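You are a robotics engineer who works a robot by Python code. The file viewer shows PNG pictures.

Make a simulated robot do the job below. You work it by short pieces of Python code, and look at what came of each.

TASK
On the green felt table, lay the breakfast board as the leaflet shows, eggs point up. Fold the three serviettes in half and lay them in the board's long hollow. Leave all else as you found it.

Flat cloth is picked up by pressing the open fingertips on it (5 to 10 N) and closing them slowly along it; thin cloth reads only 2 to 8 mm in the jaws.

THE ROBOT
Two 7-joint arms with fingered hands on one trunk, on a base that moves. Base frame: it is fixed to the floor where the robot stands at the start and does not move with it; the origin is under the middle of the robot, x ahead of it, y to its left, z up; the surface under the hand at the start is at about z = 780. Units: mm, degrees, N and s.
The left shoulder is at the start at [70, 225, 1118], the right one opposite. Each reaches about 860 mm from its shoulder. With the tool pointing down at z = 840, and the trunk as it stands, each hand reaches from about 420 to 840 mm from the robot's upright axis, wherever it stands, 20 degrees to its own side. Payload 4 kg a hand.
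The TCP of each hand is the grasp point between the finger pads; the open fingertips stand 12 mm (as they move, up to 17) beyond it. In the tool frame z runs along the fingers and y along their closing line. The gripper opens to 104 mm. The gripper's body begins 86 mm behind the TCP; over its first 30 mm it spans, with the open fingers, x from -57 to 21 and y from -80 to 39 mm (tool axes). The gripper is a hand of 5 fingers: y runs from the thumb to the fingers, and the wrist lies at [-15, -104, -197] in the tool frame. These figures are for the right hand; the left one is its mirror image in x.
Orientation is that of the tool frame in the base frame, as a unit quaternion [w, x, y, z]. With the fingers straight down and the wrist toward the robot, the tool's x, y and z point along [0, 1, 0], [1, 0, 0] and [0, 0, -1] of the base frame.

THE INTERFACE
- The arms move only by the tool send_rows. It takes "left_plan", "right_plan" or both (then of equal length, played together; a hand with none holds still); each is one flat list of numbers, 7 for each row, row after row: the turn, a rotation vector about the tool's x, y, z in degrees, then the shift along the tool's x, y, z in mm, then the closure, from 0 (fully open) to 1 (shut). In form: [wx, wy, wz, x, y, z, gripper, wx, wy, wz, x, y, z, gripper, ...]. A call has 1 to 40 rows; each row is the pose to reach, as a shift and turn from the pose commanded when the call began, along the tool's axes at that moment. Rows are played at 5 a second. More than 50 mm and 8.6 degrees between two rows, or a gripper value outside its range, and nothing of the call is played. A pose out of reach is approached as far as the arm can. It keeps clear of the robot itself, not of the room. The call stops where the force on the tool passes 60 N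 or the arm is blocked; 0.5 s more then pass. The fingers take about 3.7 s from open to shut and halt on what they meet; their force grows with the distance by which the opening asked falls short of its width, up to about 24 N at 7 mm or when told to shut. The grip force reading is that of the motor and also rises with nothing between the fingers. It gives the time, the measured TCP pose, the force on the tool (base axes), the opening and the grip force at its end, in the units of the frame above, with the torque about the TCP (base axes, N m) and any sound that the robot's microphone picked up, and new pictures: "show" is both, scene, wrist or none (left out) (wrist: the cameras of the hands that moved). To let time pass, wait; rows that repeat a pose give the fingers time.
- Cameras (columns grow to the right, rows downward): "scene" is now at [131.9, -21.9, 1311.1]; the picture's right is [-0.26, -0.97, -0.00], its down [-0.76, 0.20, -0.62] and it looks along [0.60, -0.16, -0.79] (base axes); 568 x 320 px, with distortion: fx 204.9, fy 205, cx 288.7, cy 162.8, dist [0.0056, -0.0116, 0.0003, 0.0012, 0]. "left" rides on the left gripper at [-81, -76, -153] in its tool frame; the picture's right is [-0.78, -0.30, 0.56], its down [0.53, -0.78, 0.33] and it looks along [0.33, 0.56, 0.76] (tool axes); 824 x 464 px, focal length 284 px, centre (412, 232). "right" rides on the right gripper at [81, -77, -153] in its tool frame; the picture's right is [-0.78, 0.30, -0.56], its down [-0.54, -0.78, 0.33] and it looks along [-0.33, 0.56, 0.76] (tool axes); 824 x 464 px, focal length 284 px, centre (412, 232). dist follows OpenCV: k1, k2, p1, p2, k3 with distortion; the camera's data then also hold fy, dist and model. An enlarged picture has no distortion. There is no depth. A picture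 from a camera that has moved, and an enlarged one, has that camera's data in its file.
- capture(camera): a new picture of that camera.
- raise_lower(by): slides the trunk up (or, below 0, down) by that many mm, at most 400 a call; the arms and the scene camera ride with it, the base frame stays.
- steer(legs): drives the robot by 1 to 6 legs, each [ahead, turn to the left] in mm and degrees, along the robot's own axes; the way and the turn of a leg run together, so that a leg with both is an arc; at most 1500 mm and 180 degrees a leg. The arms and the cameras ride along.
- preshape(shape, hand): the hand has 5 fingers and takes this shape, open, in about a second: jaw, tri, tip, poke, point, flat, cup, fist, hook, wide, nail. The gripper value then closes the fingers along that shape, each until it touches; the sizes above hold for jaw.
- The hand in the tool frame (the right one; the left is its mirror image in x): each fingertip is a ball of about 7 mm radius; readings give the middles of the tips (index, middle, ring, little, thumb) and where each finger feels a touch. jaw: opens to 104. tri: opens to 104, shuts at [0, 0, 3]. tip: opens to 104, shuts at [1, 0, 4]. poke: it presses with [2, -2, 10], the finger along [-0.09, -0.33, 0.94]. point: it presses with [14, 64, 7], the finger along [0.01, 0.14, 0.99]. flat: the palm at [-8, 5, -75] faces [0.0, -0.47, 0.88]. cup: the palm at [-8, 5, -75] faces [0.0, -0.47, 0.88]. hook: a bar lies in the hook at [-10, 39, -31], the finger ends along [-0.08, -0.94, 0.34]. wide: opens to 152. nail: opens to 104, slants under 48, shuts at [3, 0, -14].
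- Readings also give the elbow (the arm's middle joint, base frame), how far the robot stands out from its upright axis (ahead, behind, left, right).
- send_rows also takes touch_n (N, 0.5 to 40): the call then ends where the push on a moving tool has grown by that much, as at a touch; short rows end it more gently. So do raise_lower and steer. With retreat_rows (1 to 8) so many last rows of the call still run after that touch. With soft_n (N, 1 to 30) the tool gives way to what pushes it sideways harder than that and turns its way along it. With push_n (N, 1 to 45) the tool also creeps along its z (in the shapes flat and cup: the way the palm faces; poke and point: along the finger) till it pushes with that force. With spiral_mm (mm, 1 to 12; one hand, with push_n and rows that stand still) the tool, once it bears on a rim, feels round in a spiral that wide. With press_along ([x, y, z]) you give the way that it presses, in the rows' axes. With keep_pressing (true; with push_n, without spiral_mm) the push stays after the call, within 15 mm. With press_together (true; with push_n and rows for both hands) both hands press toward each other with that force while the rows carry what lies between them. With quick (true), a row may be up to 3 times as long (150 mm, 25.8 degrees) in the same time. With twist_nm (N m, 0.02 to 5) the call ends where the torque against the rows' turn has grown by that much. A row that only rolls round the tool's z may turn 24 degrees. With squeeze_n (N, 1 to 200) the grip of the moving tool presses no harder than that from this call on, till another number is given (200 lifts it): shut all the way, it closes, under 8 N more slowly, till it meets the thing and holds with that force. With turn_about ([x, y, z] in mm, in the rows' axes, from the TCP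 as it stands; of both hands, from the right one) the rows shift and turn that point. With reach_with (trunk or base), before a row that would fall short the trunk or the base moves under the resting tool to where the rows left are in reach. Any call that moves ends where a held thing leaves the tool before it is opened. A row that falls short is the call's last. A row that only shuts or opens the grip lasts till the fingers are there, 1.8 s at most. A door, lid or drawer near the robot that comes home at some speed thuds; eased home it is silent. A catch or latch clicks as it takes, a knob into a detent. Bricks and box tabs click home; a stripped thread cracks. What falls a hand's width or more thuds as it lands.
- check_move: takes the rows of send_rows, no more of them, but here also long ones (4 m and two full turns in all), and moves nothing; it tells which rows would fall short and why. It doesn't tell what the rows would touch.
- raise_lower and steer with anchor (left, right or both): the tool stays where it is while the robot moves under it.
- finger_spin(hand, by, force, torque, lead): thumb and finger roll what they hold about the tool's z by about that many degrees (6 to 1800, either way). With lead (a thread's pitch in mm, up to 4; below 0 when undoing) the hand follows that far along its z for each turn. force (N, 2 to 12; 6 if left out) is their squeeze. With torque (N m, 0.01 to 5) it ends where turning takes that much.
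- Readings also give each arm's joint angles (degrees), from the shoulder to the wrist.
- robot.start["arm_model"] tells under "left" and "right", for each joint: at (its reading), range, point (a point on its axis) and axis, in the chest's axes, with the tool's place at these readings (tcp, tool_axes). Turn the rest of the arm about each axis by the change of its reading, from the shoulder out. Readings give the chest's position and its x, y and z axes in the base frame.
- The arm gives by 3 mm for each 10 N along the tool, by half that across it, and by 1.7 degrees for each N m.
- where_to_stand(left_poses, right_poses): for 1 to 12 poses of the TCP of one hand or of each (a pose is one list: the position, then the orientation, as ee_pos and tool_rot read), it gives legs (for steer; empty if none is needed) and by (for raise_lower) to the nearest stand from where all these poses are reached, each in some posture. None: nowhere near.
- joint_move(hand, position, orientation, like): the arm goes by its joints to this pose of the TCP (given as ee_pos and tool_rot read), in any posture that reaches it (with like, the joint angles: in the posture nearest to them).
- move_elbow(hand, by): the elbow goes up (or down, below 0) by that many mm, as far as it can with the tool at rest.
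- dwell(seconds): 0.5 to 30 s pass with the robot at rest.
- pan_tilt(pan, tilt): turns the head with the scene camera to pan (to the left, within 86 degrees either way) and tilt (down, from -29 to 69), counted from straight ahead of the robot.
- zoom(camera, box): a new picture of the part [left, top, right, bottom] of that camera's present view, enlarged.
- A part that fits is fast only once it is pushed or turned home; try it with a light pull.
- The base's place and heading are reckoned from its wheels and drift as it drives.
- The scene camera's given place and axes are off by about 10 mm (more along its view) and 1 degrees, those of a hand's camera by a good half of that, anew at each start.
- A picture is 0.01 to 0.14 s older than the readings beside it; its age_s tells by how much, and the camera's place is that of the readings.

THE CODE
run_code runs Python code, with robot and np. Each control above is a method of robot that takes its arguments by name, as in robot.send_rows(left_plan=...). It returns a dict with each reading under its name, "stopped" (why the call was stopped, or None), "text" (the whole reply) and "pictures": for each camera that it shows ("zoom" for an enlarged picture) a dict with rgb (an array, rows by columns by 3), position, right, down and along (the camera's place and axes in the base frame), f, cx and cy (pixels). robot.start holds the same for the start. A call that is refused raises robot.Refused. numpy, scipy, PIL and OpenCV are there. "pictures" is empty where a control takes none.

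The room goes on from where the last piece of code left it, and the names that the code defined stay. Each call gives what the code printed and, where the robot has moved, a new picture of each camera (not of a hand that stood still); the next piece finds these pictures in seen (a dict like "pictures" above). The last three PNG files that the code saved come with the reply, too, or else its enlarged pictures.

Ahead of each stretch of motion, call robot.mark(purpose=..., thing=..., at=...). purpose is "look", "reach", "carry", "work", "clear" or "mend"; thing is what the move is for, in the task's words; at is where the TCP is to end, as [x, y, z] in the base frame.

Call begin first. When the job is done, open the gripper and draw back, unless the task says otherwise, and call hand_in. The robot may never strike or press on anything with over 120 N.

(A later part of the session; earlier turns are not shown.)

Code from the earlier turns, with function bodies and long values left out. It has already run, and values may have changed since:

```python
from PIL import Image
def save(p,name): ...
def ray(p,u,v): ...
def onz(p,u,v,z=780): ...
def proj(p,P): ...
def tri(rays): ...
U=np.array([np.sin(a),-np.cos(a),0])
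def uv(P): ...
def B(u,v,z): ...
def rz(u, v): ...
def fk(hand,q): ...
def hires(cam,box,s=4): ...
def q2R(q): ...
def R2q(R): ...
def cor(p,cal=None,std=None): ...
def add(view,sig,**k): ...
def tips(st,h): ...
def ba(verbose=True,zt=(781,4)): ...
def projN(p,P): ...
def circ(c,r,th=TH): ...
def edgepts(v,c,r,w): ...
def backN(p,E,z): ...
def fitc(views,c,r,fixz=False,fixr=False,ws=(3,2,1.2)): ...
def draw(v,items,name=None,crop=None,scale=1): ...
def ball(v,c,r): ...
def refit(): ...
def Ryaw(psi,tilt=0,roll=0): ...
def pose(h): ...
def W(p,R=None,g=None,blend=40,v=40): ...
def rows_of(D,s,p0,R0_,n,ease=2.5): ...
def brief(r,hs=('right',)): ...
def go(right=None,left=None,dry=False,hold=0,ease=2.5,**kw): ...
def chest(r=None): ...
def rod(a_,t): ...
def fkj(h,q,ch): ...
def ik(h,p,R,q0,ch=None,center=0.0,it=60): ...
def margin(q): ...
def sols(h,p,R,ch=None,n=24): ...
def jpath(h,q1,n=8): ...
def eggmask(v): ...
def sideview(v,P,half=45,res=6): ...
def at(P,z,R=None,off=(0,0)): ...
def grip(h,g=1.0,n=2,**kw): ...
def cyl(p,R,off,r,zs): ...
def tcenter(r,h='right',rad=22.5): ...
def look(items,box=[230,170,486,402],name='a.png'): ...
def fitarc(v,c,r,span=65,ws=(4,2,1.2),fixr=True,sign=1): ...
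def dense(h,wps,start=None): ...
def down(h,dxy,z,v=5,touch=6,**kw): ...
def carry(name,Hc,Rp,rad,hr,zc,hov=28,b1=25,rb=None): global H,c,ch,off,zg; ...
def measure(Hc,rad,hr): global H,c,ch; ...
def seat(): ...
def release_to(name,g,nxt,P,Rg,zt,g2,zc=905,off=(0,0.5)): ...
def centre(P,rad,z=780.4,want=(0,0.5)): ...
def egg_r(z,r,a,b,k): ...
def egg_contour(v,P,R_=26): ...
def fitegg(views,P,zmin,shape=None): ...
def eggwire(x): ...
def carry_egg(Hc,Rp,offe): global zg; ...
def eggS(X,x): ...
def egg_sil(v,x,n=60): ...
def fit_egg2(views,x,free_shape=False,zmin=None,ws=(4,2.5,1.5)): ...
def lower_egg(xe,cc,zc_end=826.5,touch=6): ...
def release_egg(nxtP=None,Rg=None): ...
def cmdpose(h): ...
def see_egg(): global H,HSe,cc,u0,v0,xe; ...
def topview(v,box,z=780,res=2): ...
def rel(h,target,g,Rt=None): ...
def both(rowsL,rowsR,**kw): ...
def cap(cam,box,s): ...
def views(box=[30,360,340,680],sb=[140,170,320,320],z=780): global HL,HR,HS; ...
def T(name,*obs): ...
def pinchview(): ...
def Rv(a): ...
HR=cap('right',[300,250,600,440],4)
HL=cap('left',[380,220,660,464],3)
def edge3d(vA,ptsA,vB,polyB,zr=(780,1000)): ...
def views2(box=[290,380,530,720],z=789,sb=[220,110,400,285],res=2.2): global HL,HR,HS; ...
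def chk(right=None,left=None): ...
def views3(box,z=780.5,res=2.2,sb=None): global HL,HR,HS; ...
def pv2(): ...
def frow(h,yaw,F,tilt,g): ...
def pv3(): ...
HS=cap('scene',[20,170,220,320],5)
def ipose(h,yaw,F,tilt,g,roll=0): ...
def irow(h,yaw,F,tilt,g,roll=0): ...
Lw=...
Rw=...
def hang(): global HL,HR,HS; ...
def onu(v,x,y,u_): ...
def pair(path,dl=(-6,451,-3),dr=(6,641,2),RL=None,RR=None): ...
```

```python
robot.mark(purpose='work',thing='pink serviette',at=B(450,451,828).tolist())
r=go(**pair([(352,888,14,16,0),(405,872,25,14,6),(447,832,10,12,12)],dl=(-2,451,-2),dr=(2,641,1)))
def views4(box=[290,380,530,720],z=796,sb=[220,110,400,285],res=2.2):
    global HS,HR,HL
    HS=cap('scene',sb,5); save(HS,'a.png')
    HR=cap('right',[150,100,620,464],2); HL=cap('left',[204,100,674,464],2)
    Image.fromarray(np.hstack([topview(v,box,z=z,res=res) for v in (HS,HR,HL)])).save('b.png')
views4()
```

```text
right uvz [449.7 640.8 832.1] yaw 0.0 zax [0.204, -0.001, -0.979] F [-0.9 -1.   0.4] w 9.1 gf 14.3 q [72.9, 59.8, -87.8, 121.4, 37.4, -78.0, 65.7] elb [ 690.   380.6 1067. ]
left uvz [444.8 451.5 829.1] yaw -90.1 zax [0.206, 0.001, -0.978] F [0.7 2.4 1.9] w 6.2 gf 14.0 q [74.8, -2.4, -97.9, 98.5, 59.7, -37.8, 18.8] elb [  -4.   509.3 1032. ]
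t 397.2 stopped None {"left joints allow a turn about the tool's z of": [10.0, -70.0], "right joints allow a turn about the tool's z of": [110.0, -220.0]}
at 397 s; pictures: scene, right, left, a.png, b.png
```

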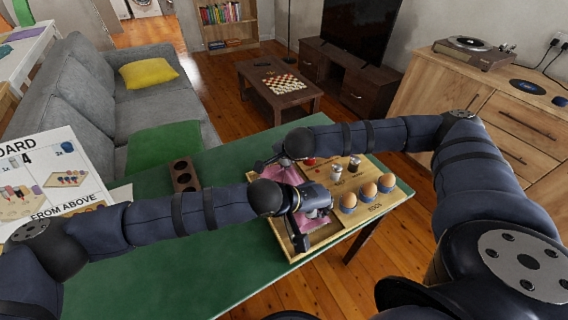

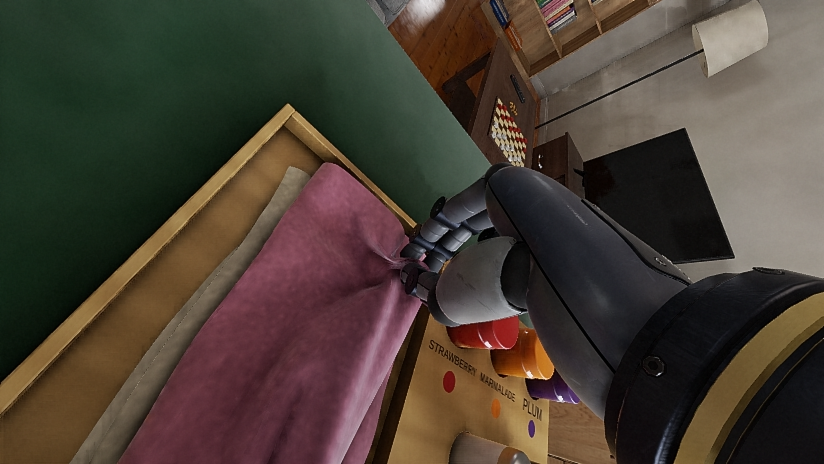

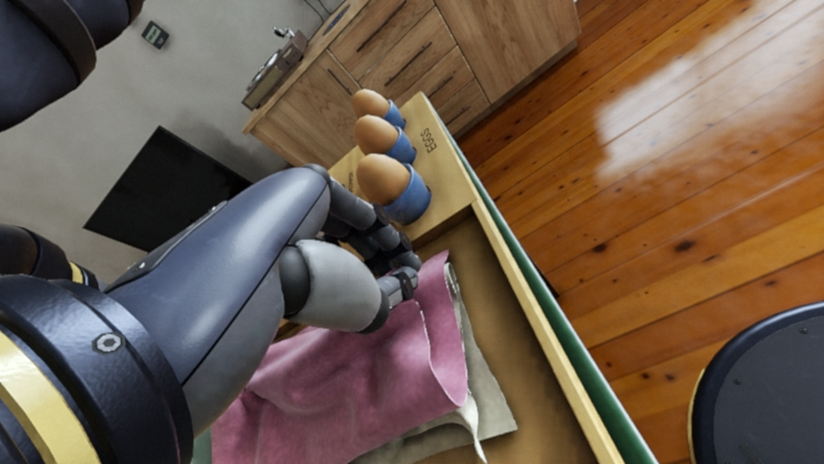

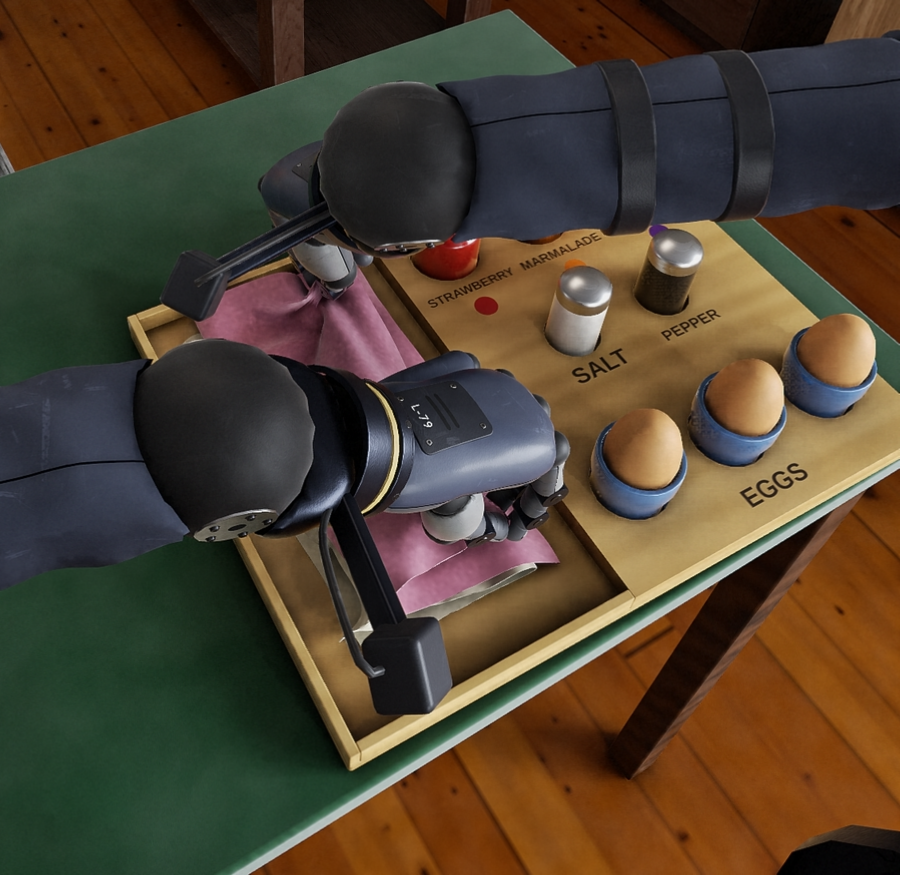

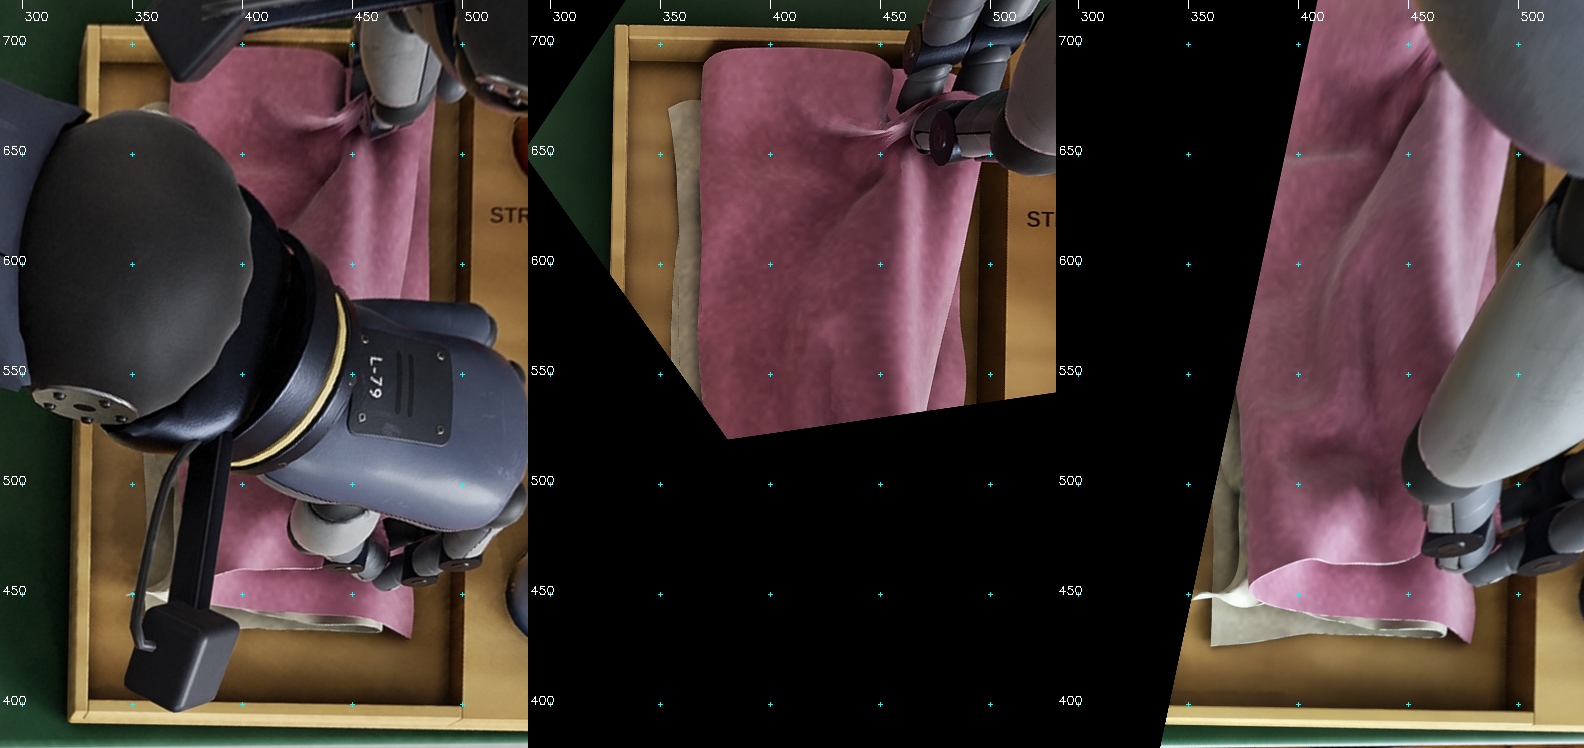

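```python
robot.mark(purpose='work',thing='pink serviette',at=B(464,444,814).tolist())
r=go(left=[W(B(458,446,821),blend=8,v=10),W(B(464,444,814),v=8)],right=[W(B(461,645,824),blend=8,v=10),W(B(466,647,816),v=8)])
views4()
H1=cap('left',[340,200,500,380],4.5); H2=cap('right',[324,190,484,370],4.5)
Image.fromarray(np.hstack([H1['rgb'],H2['rgb']])).save('c.png')
```

```text
right uvz [466.3 646.  815.9] yaw 0.0 zax [0.205, -0.004, -0.979] F [-1.4 -2.9 -0.6] w 8.8 gf 13.8 q [71.4, 61.5, -88.5, 119.3, 36.2, -74.1, 64.4] elb [ 695.5  371.7 1064. ]
left uvz [464.2 446.2 814. ] yaw -90.1 zax [0.206, 0.001, -0.978] F [1.6 6.  1.2] w 6.1 gf 13.6 q [66.9, -5.2, -93.5, 94.7, 56.4, -42.6, 13.9] elb [ 11.8 492.9 990. ]
t 398.9 stopped None {"left joints allow a turn about the tool's z of": [40.0, -60.0], "right joints allow a turn about the tool's z of": [110.0, -220.0]}
at 401 s; pictures: scene, right, left, a.png, b.png, c.png
```

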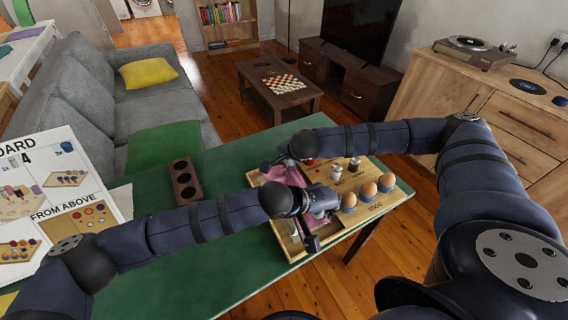

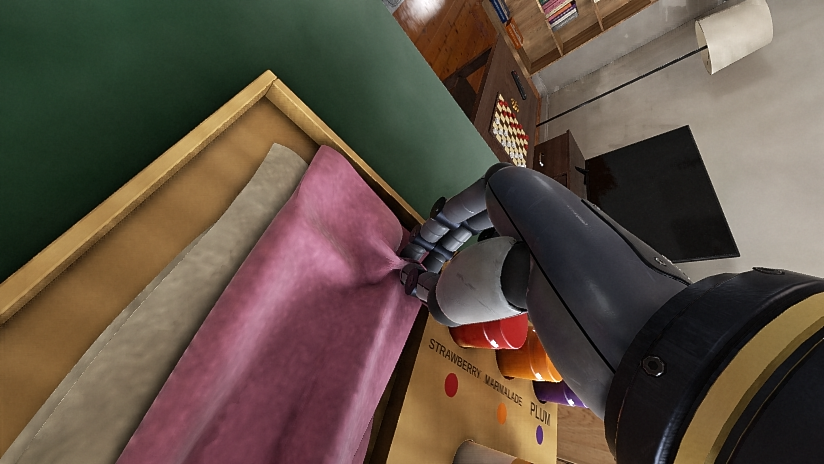

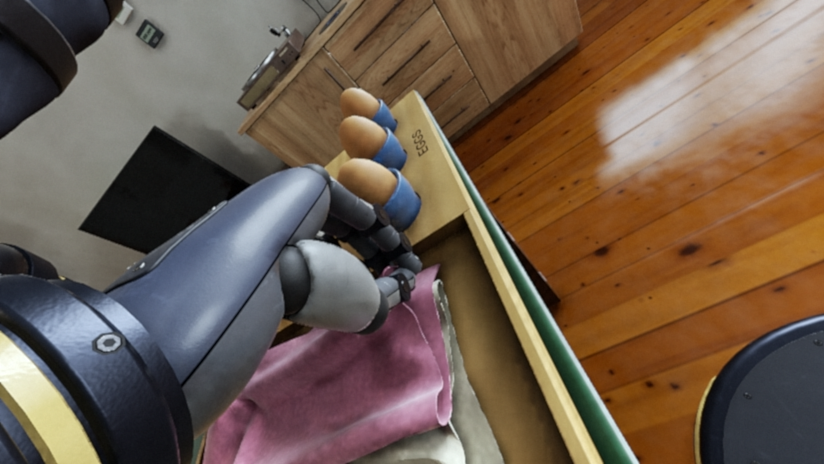

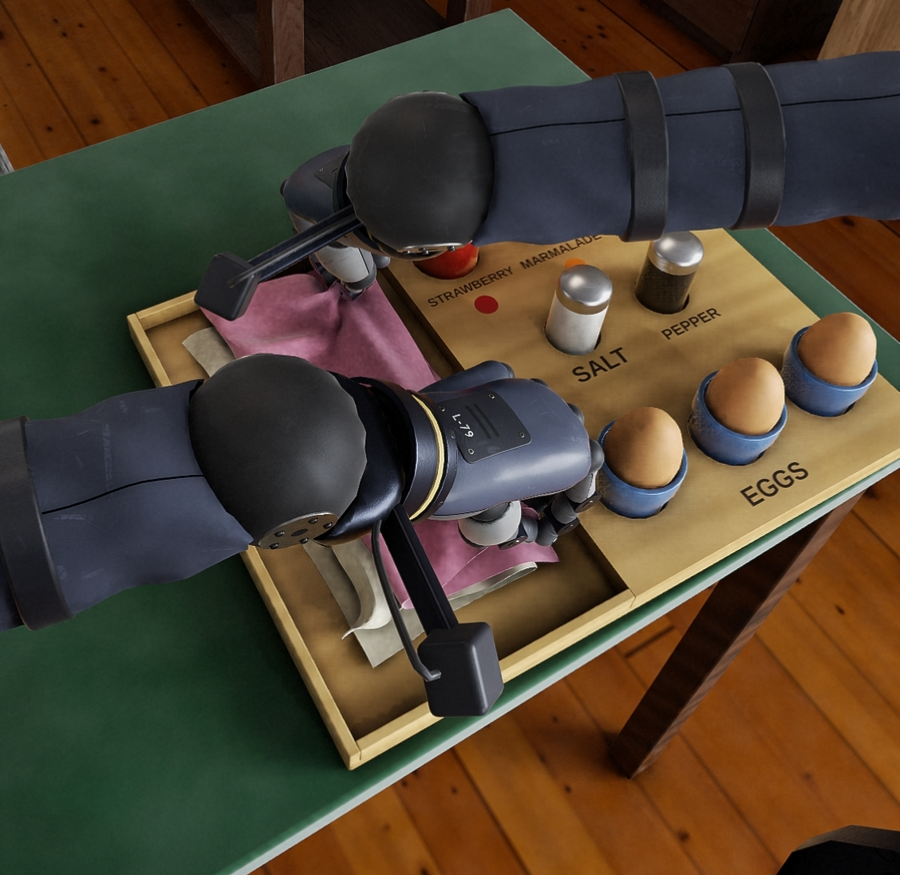

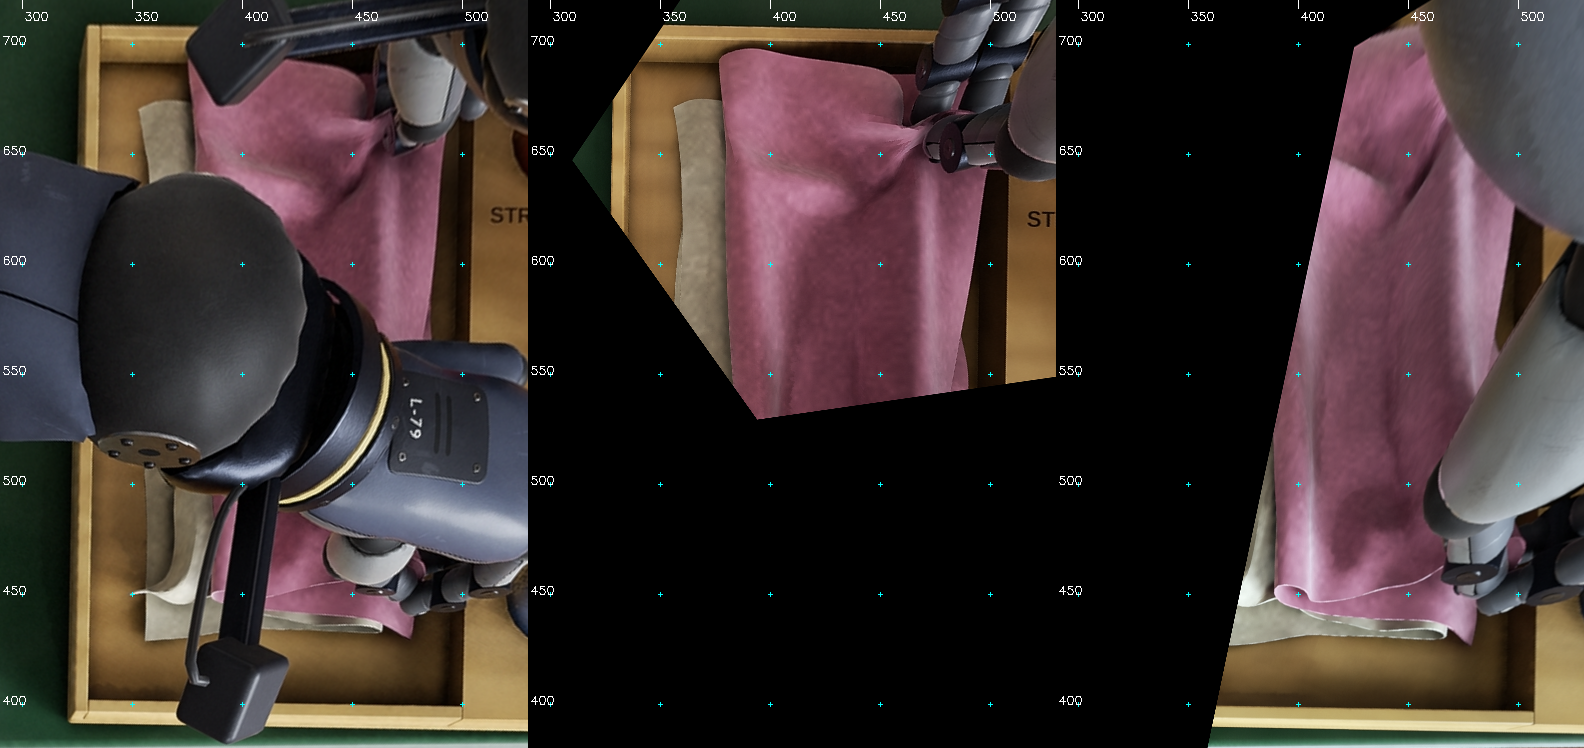

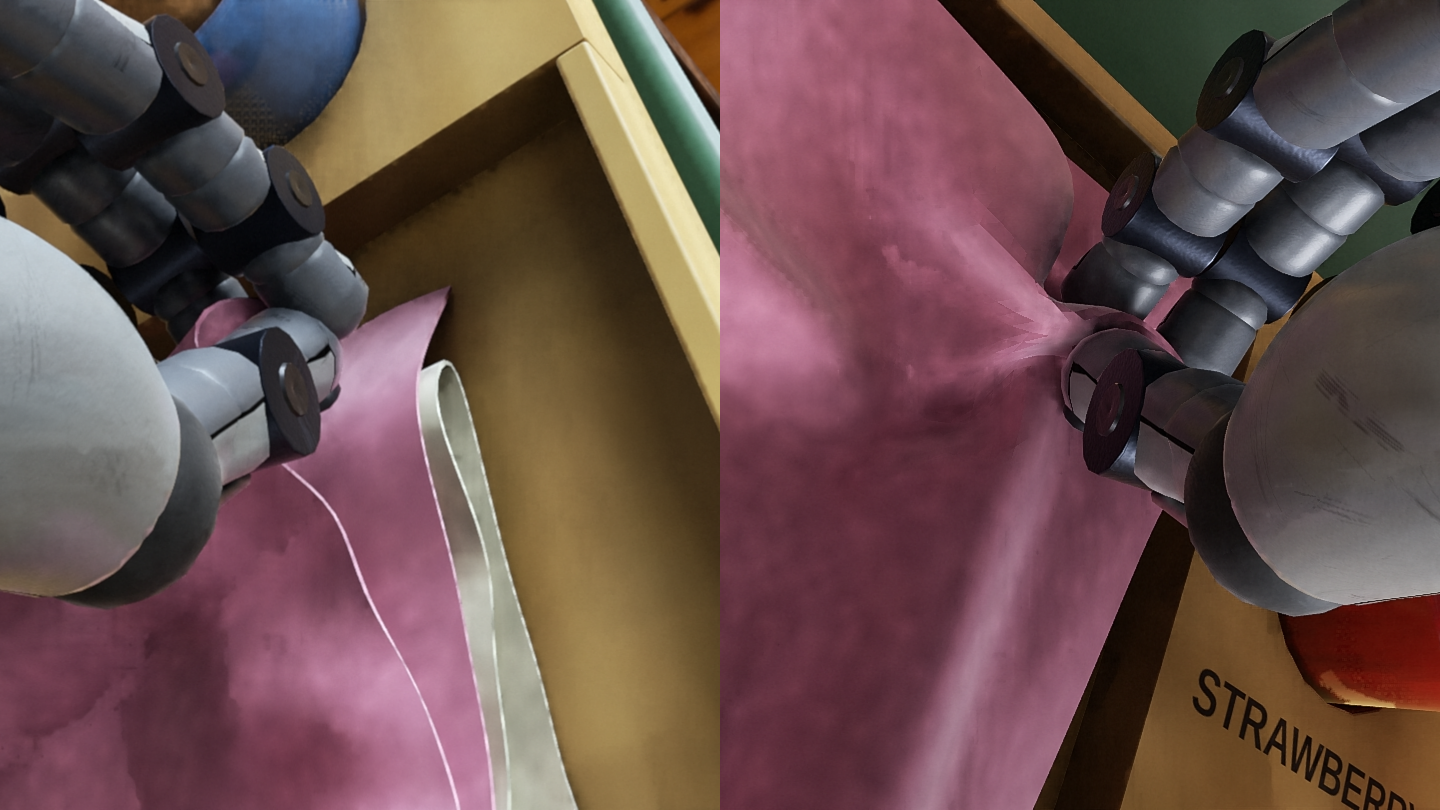

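```python
CP={h:cmdpose(h) for h in ('left','right')}
robot.mark(purpose='clear',thing='pink serviette',at=B(462,447,835).tolist())
rowsL=[rel('left',B(*p),g) for p,g in [((464,447,812),1.0),((465,447,811),0.92),((466,447,812),0.84),((466,447,815),0.76),((464,447,824),0.72),((461,447,834),0.72)]]
rowsR=[rel('right',B(*p),g) for p,g in [((465,647,814),1.0),((465,650,813),0.92),((465,654,814),0.84),((465,657,817),0.76),((463,659,826),0.72),((460,659,836),0.72)]]
r=both(rowsL,rowsR)
views4()
def pv4():
    global H1,H2
    H1=cap('left',[340,200,520,400],4); H2=cap('right',[304,190,484,390],4)
    Image.fromarray(np.hstack([H1['rgb'],H2['rgb']])).save('c.png')
pv4()
```

```text
left uvz [460.9 447.3 834.2] yaw -90.1 zax [0.208, 0.001, -0.978] F [0.2 0.9 0.1] w 26.8 gf 0.1 q [68.8, -4.7, -91.8, 96.5, 58.2, -44.3, 14.2] elb [   9.3  498.4 1000. ]
right uvz [460.4 659.3 835.7] yaw 0.1 zax [0.206, 0.0, -0.979] F [ 0.2 -0.  -3.5] w 29.0 gf 0.1 q [73.4, 59.8, -86.6, 117.8, 39.2, -75.9, 62.3] elb [ 689.8  381.5 1068. ]
t 402.2 stopped None {"left joints allow a turn about the tool's z of": [40.0, -60.0], "right joints allow a turn about the tool's z of": [110.0, -220.0]}
left [[-5.8, 20.3, 4.6], [12.3, 22.0, 3.6], [28.0, 21.7, -0.5], [42.3, 23.6, -11.8], [-0.4, -21.5, 3.4]]
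right [[5.4, 21.1, 4.2], [-11.2, 22.6, 4.3], [-28.1, 21.4, 0.4], [-43.1, 24.5, -12.2], [0.0, -22.0, 3.5]]
at 402 s; pictures: scene, right, left, a.png, b.png, c.png
```

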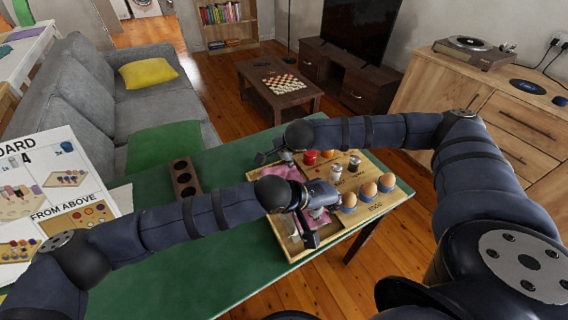

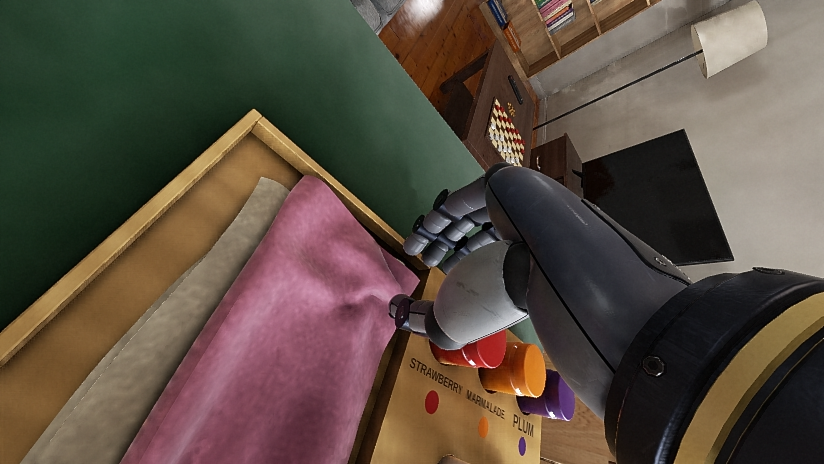

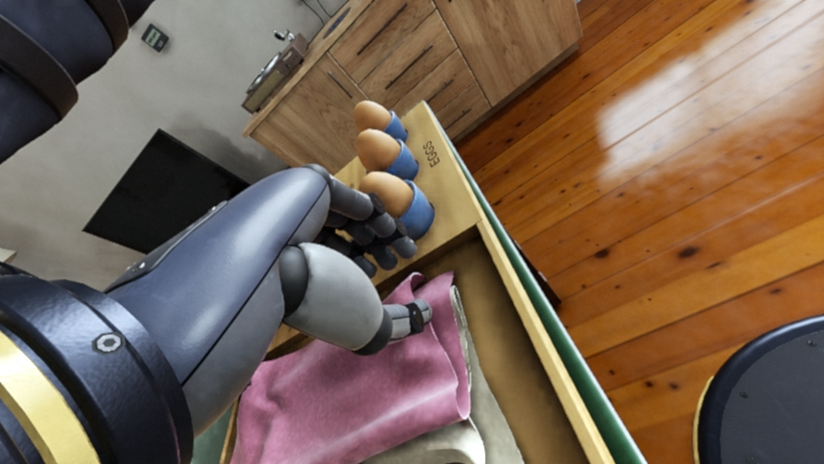

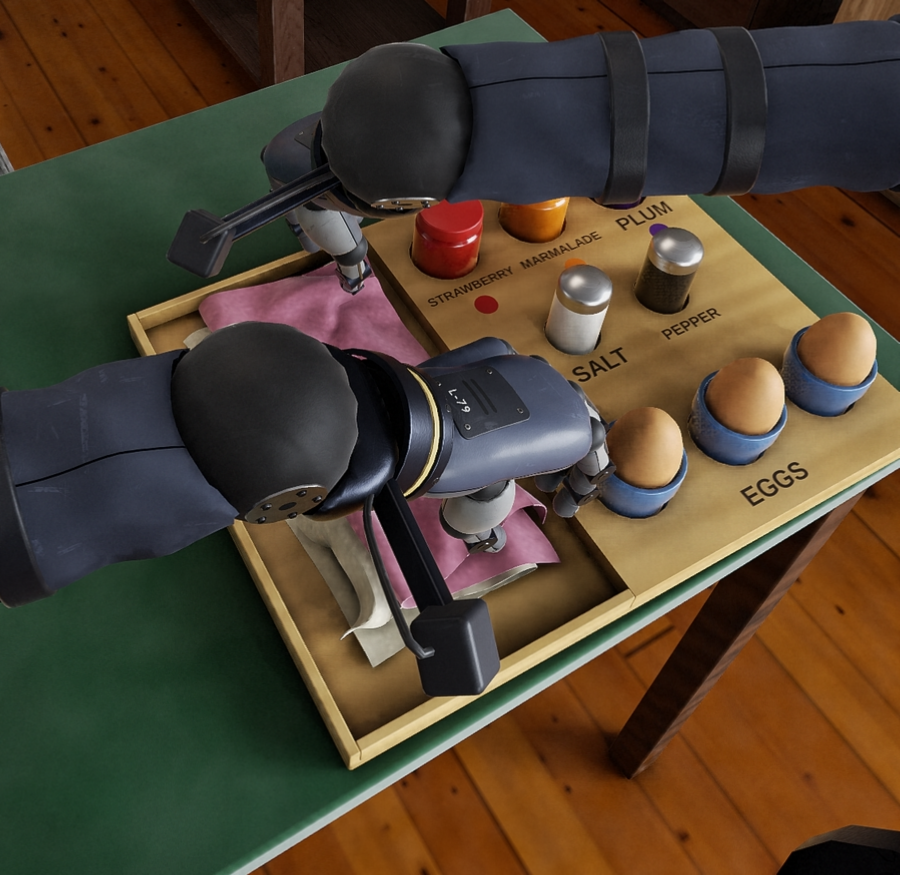

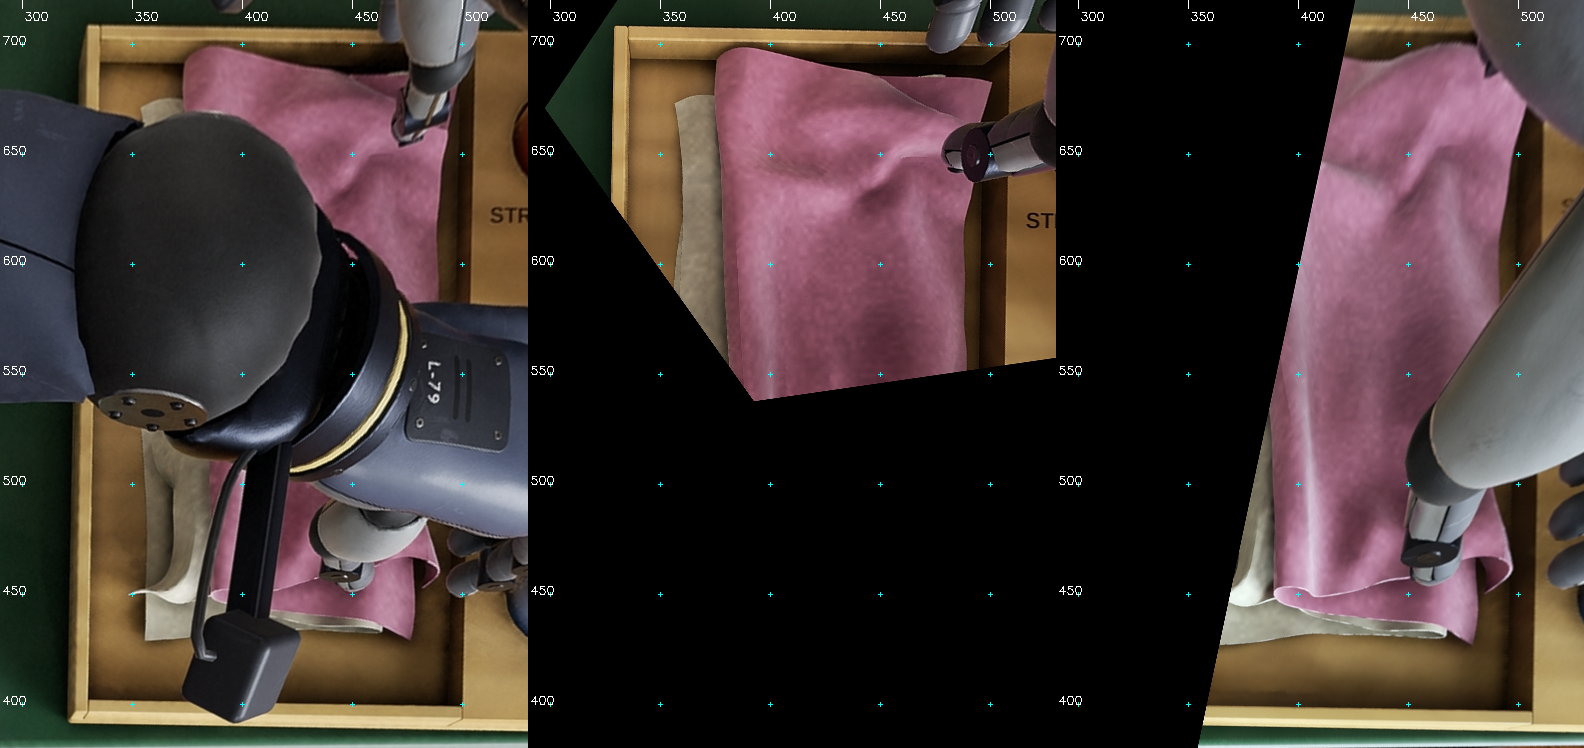

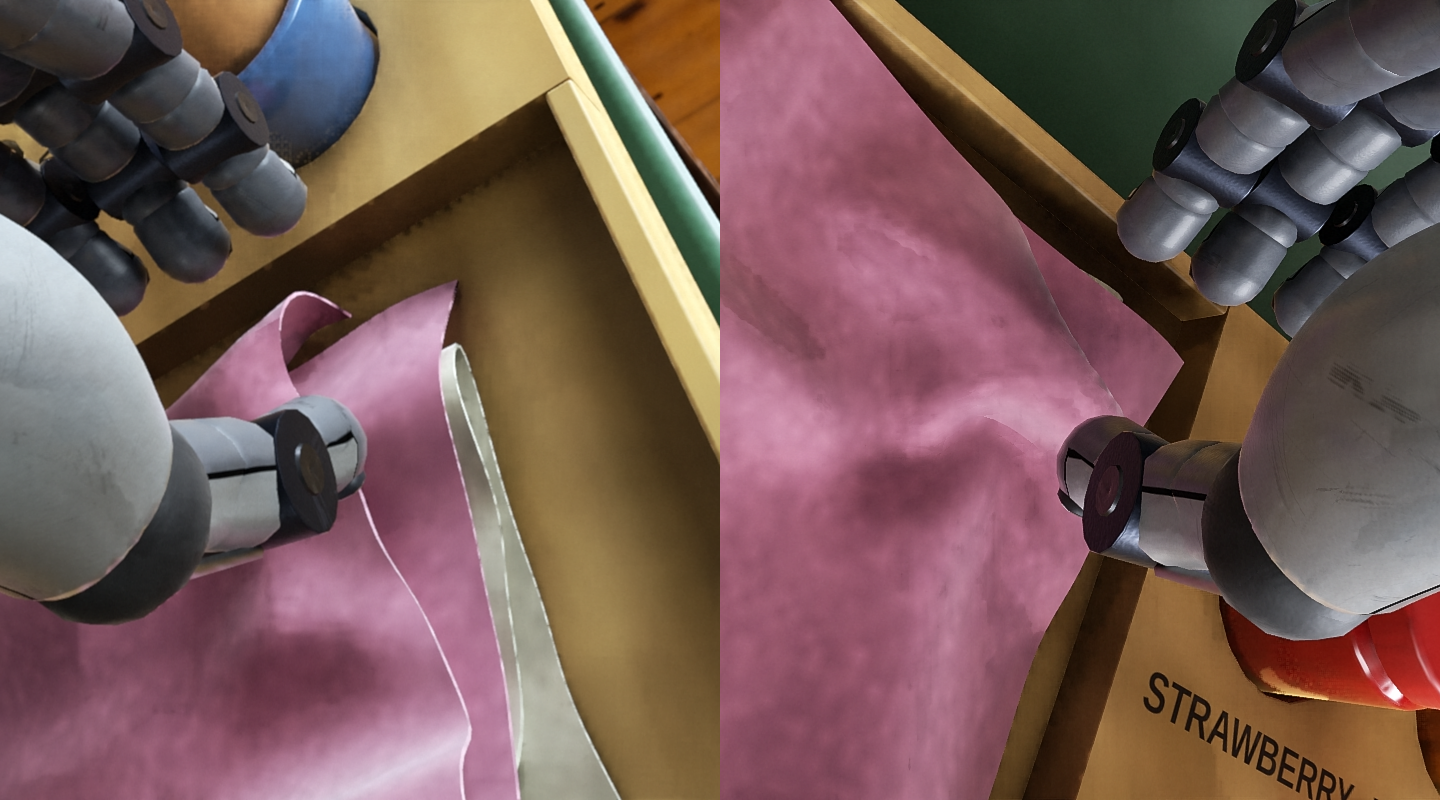

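```python
H3=cap('scene',[312,198,338,226],30); H4=cap('scene',[278,152,304,180],30)
Image.fromarray(np.hstack([H3['rgb'],H4['rgb']])).save('a.png')
T('near top tip',(HS,545,522),(H1,350,315))
T('near crest',(HS,541,503),(H1,300,293))
T('near under',(HS,559,562),(H1,458,281))
```

```text
near top tip [484.2 451.7 795.9] [1.4 1.4]
near crest [483.7 455.8 809.5] [3.3 3.3]
near under [471.3 424.8 805.8] [1.5 1.5]
at 402 s; pictures: a.png
```

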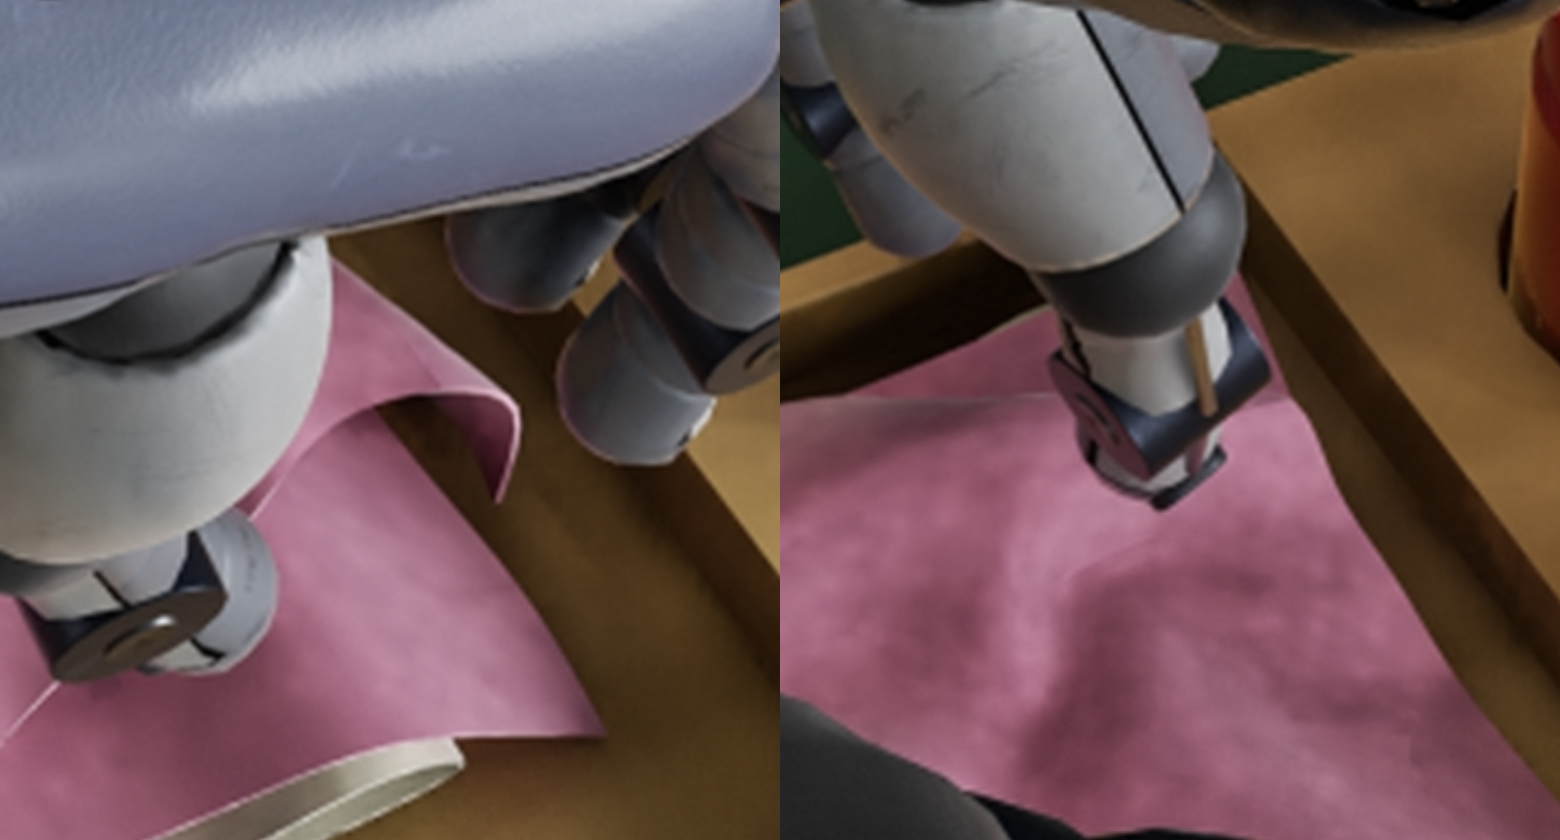

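```python
def lpose(h,yaw,lean,F,tilt,g,fx=6.2):
    sx=1 if h=='right' else -1
    R=Rv(lean)@Ryaw(yaw,tilt); return B(*F)-R@np.array([fx*sx,59-52*g,4.0]),R
def lrow(h,yaw,lean,F,tilt,g,fx=6.2):
    p,R=lpose(h,yaw,lean,F,tilt,g,fx); return rel(h,p,g,R)
CP={h:cmdpose(h) for h in ('left','right')}
robot.mark(purpose='mend',thing='pink serviette far corner',at=B(476,660,806).tolist())
HR0=cap('right',[150,100,620,464],2)
seq=[((462,672,826),-2),((469,664,817),-4),((472,661,809),-4),((472,661,803),-4),((472,661,800.5),-4),((472,665,800.5),-4),((472,669,800.5),-4)]
r=both(None,[lrow('right',0,12,F,t,0.72) for F,t in seq])
HR=cap('right',[150,100,620,464],2)
Image.fromarray(np.hstack([topview(v,[340,580,520,720],z=794,res=4) for v in (HR0,HR)])).save('b.png')
H2=cap('right',[304,150,484,350],4.5); save(H2,'a.png')
print([uv(t) for t in tips(r,'right')])
```

```text
left uvz [461.2 447.7 833.5] yaw -90.1 zax [0.207, -0.001, -0.978] F [1.1 2.2 0.2] w 26.8 gf 0.0 q [68.7, -4.7, -91.8, 96.3, 58.3, -44.3, 14.1] elb [   9.6  497.4 1000. ]
right uvz [477.7 647.8 806.7] yaw -0.8 zax [0.203, -0.066, -0.977] F [ 0.4  0.3 -0.7] w 29.1 gf 0.0 q [71.9, 61.3, -88.9, 115.9, 40.3, -73.1, 61.5] elb [ 694.3  372.4 1064.9]
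t 403.9 stopped None {"right joints allow a turn about the tool's z of": [120.0, -210.0]}
left [[-5.8, 20.3, 4.6], [12.3, 22.0, 3.6], [28.0, 21.7, -0.5], [42.3, 23.6, -11.8], [-0.4, -21.5, 3.4]]
right [[5.4, 21.1, 4.2], [-11.2, 22.6, 4.3], [-28.1, 21.4, 0.4], [-43.1, 24.5, -12.2], [0.0, -22.0, 3.5]]
[array([473.6, 668.6, 800.1]), array([489.9, 670.1, 803.3]), array([505.6, 669.1, 810.6]), array([517.8, 673. , 825.8]), array([478.1, 625.6, 804.7])]
at 404 s; pictures: scene, right, b.png, a.png
```

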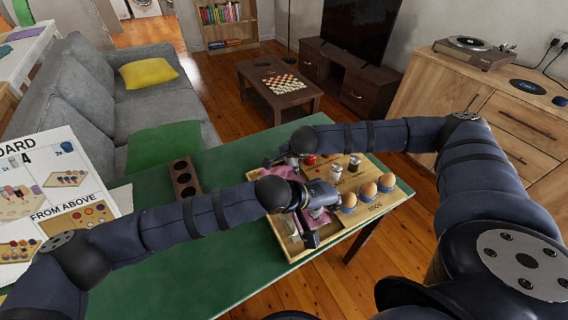

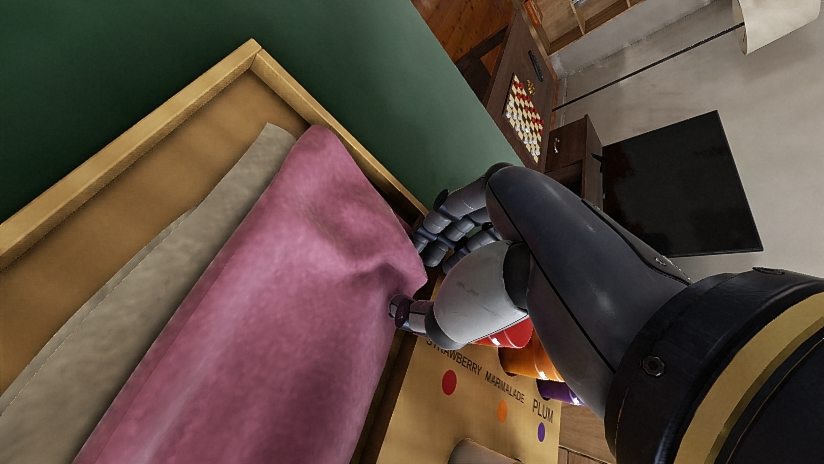

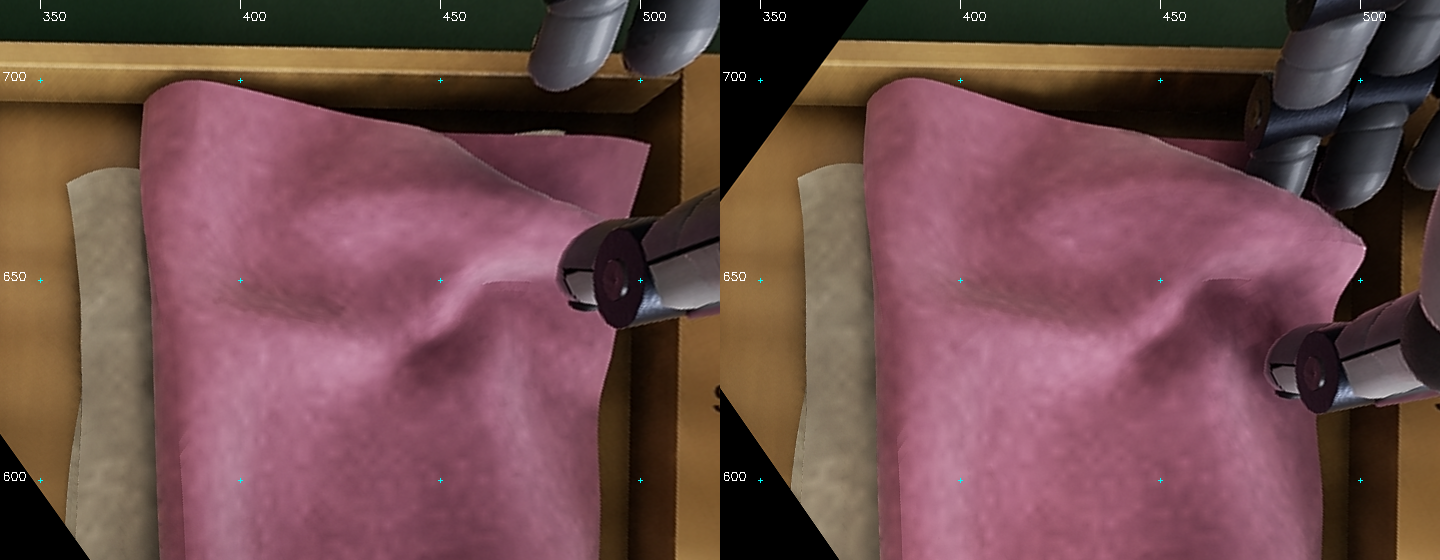

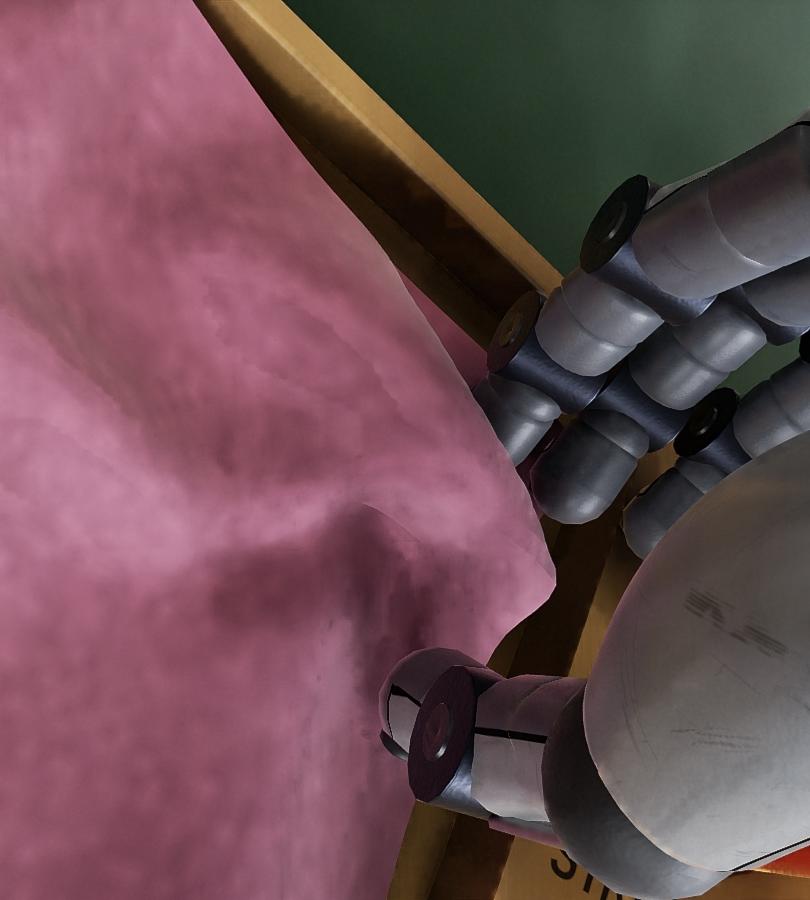

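```python
H4=cap('scene',[276,152,306,182],28); H5=cap('left',[200,330,330,464],6.27)
print(H4['rgb'].shape,H5['rgb'].shape)
h_=min(H4['rgb'].shape[0],H5['rgb'].shape[0])
Image.fromarray(np.hstack([H4['rgb'][:h_],H5['rgb'][:h_]])).save('a.png')
for z in (795,800,805,810,815): print(z,uv(onz(cor(H2),555,580,z)),uv(onz(cor(H2),490,420,z)),uv(onz(cor(H2),400,270,z)))
```

```text
(840, 840, 3) (840, 815, 3)
795 [500.1 658.3 795. ] [475.9 674.4 795. ] [449.4 685.2 795. ]
800 [495.7 655.7 800. ] [472.3 671.2 800. ] [446.7 681.6 800. ]
805 [491.3 653.1 805. ] [468.7 668.1 805. ] [444.  678.1 805. ]
810 [486.9 650.5 810. ] [465.2 664.9 810. ] [441.3 674.6 810. ]
815 [482.5 647.9 815. ] [461.6 661.8 815. ] [438.6 671.1 815. ]
at 404 s; pictures: a.png
```

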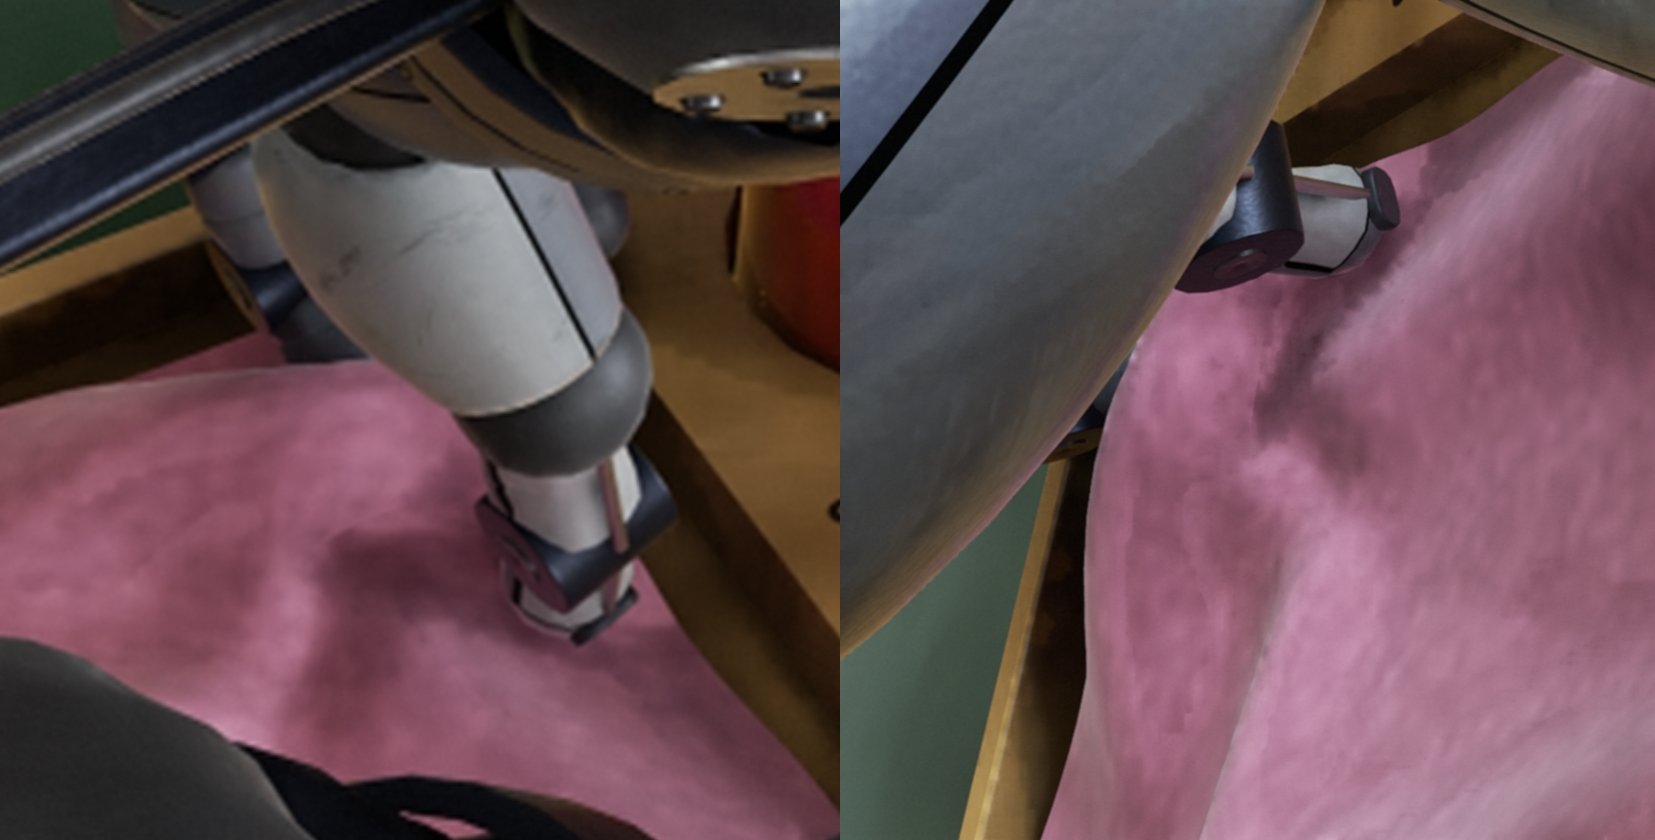

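```python
robot.mark(purpose='mend',thing='pink serviette corners',at=B(481,457,807).tolist())
RLp=Rv(12)@Ryaw(-65); RRp=Rv(12)@Ryaw(0,-1)
r=go(left=[W(B(477,455,826),RLp,0.76,blend=8,v=12),W(B(479,456,811),RLp,0.76,v=10)],
     right=[W(B(479,651,809),RRp,0.72,blend=2,v=4),W(B(481,653,812),RRp,0.74,v=4)])
pv4()
HS=cap('scene',[220,110,400,285],5); save(HS,'a.png')
```

```text
right uvz [481.3 653.2 811.4] yaw -0.2 zax [0.204, -0.021, -0.979] F [ 0.5  0.  -0.3] w 27.9 gf 0.1 q [71.5, 62.4, -88.6, 116.5, 38.0, -71.6, 61.8] elb [ 697.8  367.1 1066. ]
left uvz [479.  456.4 810.8] yaw -64.5 zax [0.209, 0.002, -0.978] F [0.1 1.5 0.2] w 24.8 gf 0.2 q [58.3, -8.7, -89.5, 95.8, 31.9, -57.4, 44.1] elb [ 32.9 468.5 950. ]
t 405.8 stopped None {"left joints allow a turn about the tool's z of": [60.0, -30.0], "right joints allow a turn about the tool's z of": [120.0, -210.0]}
at 406 s; pictures: scene, right, left, c.png, a.png
```

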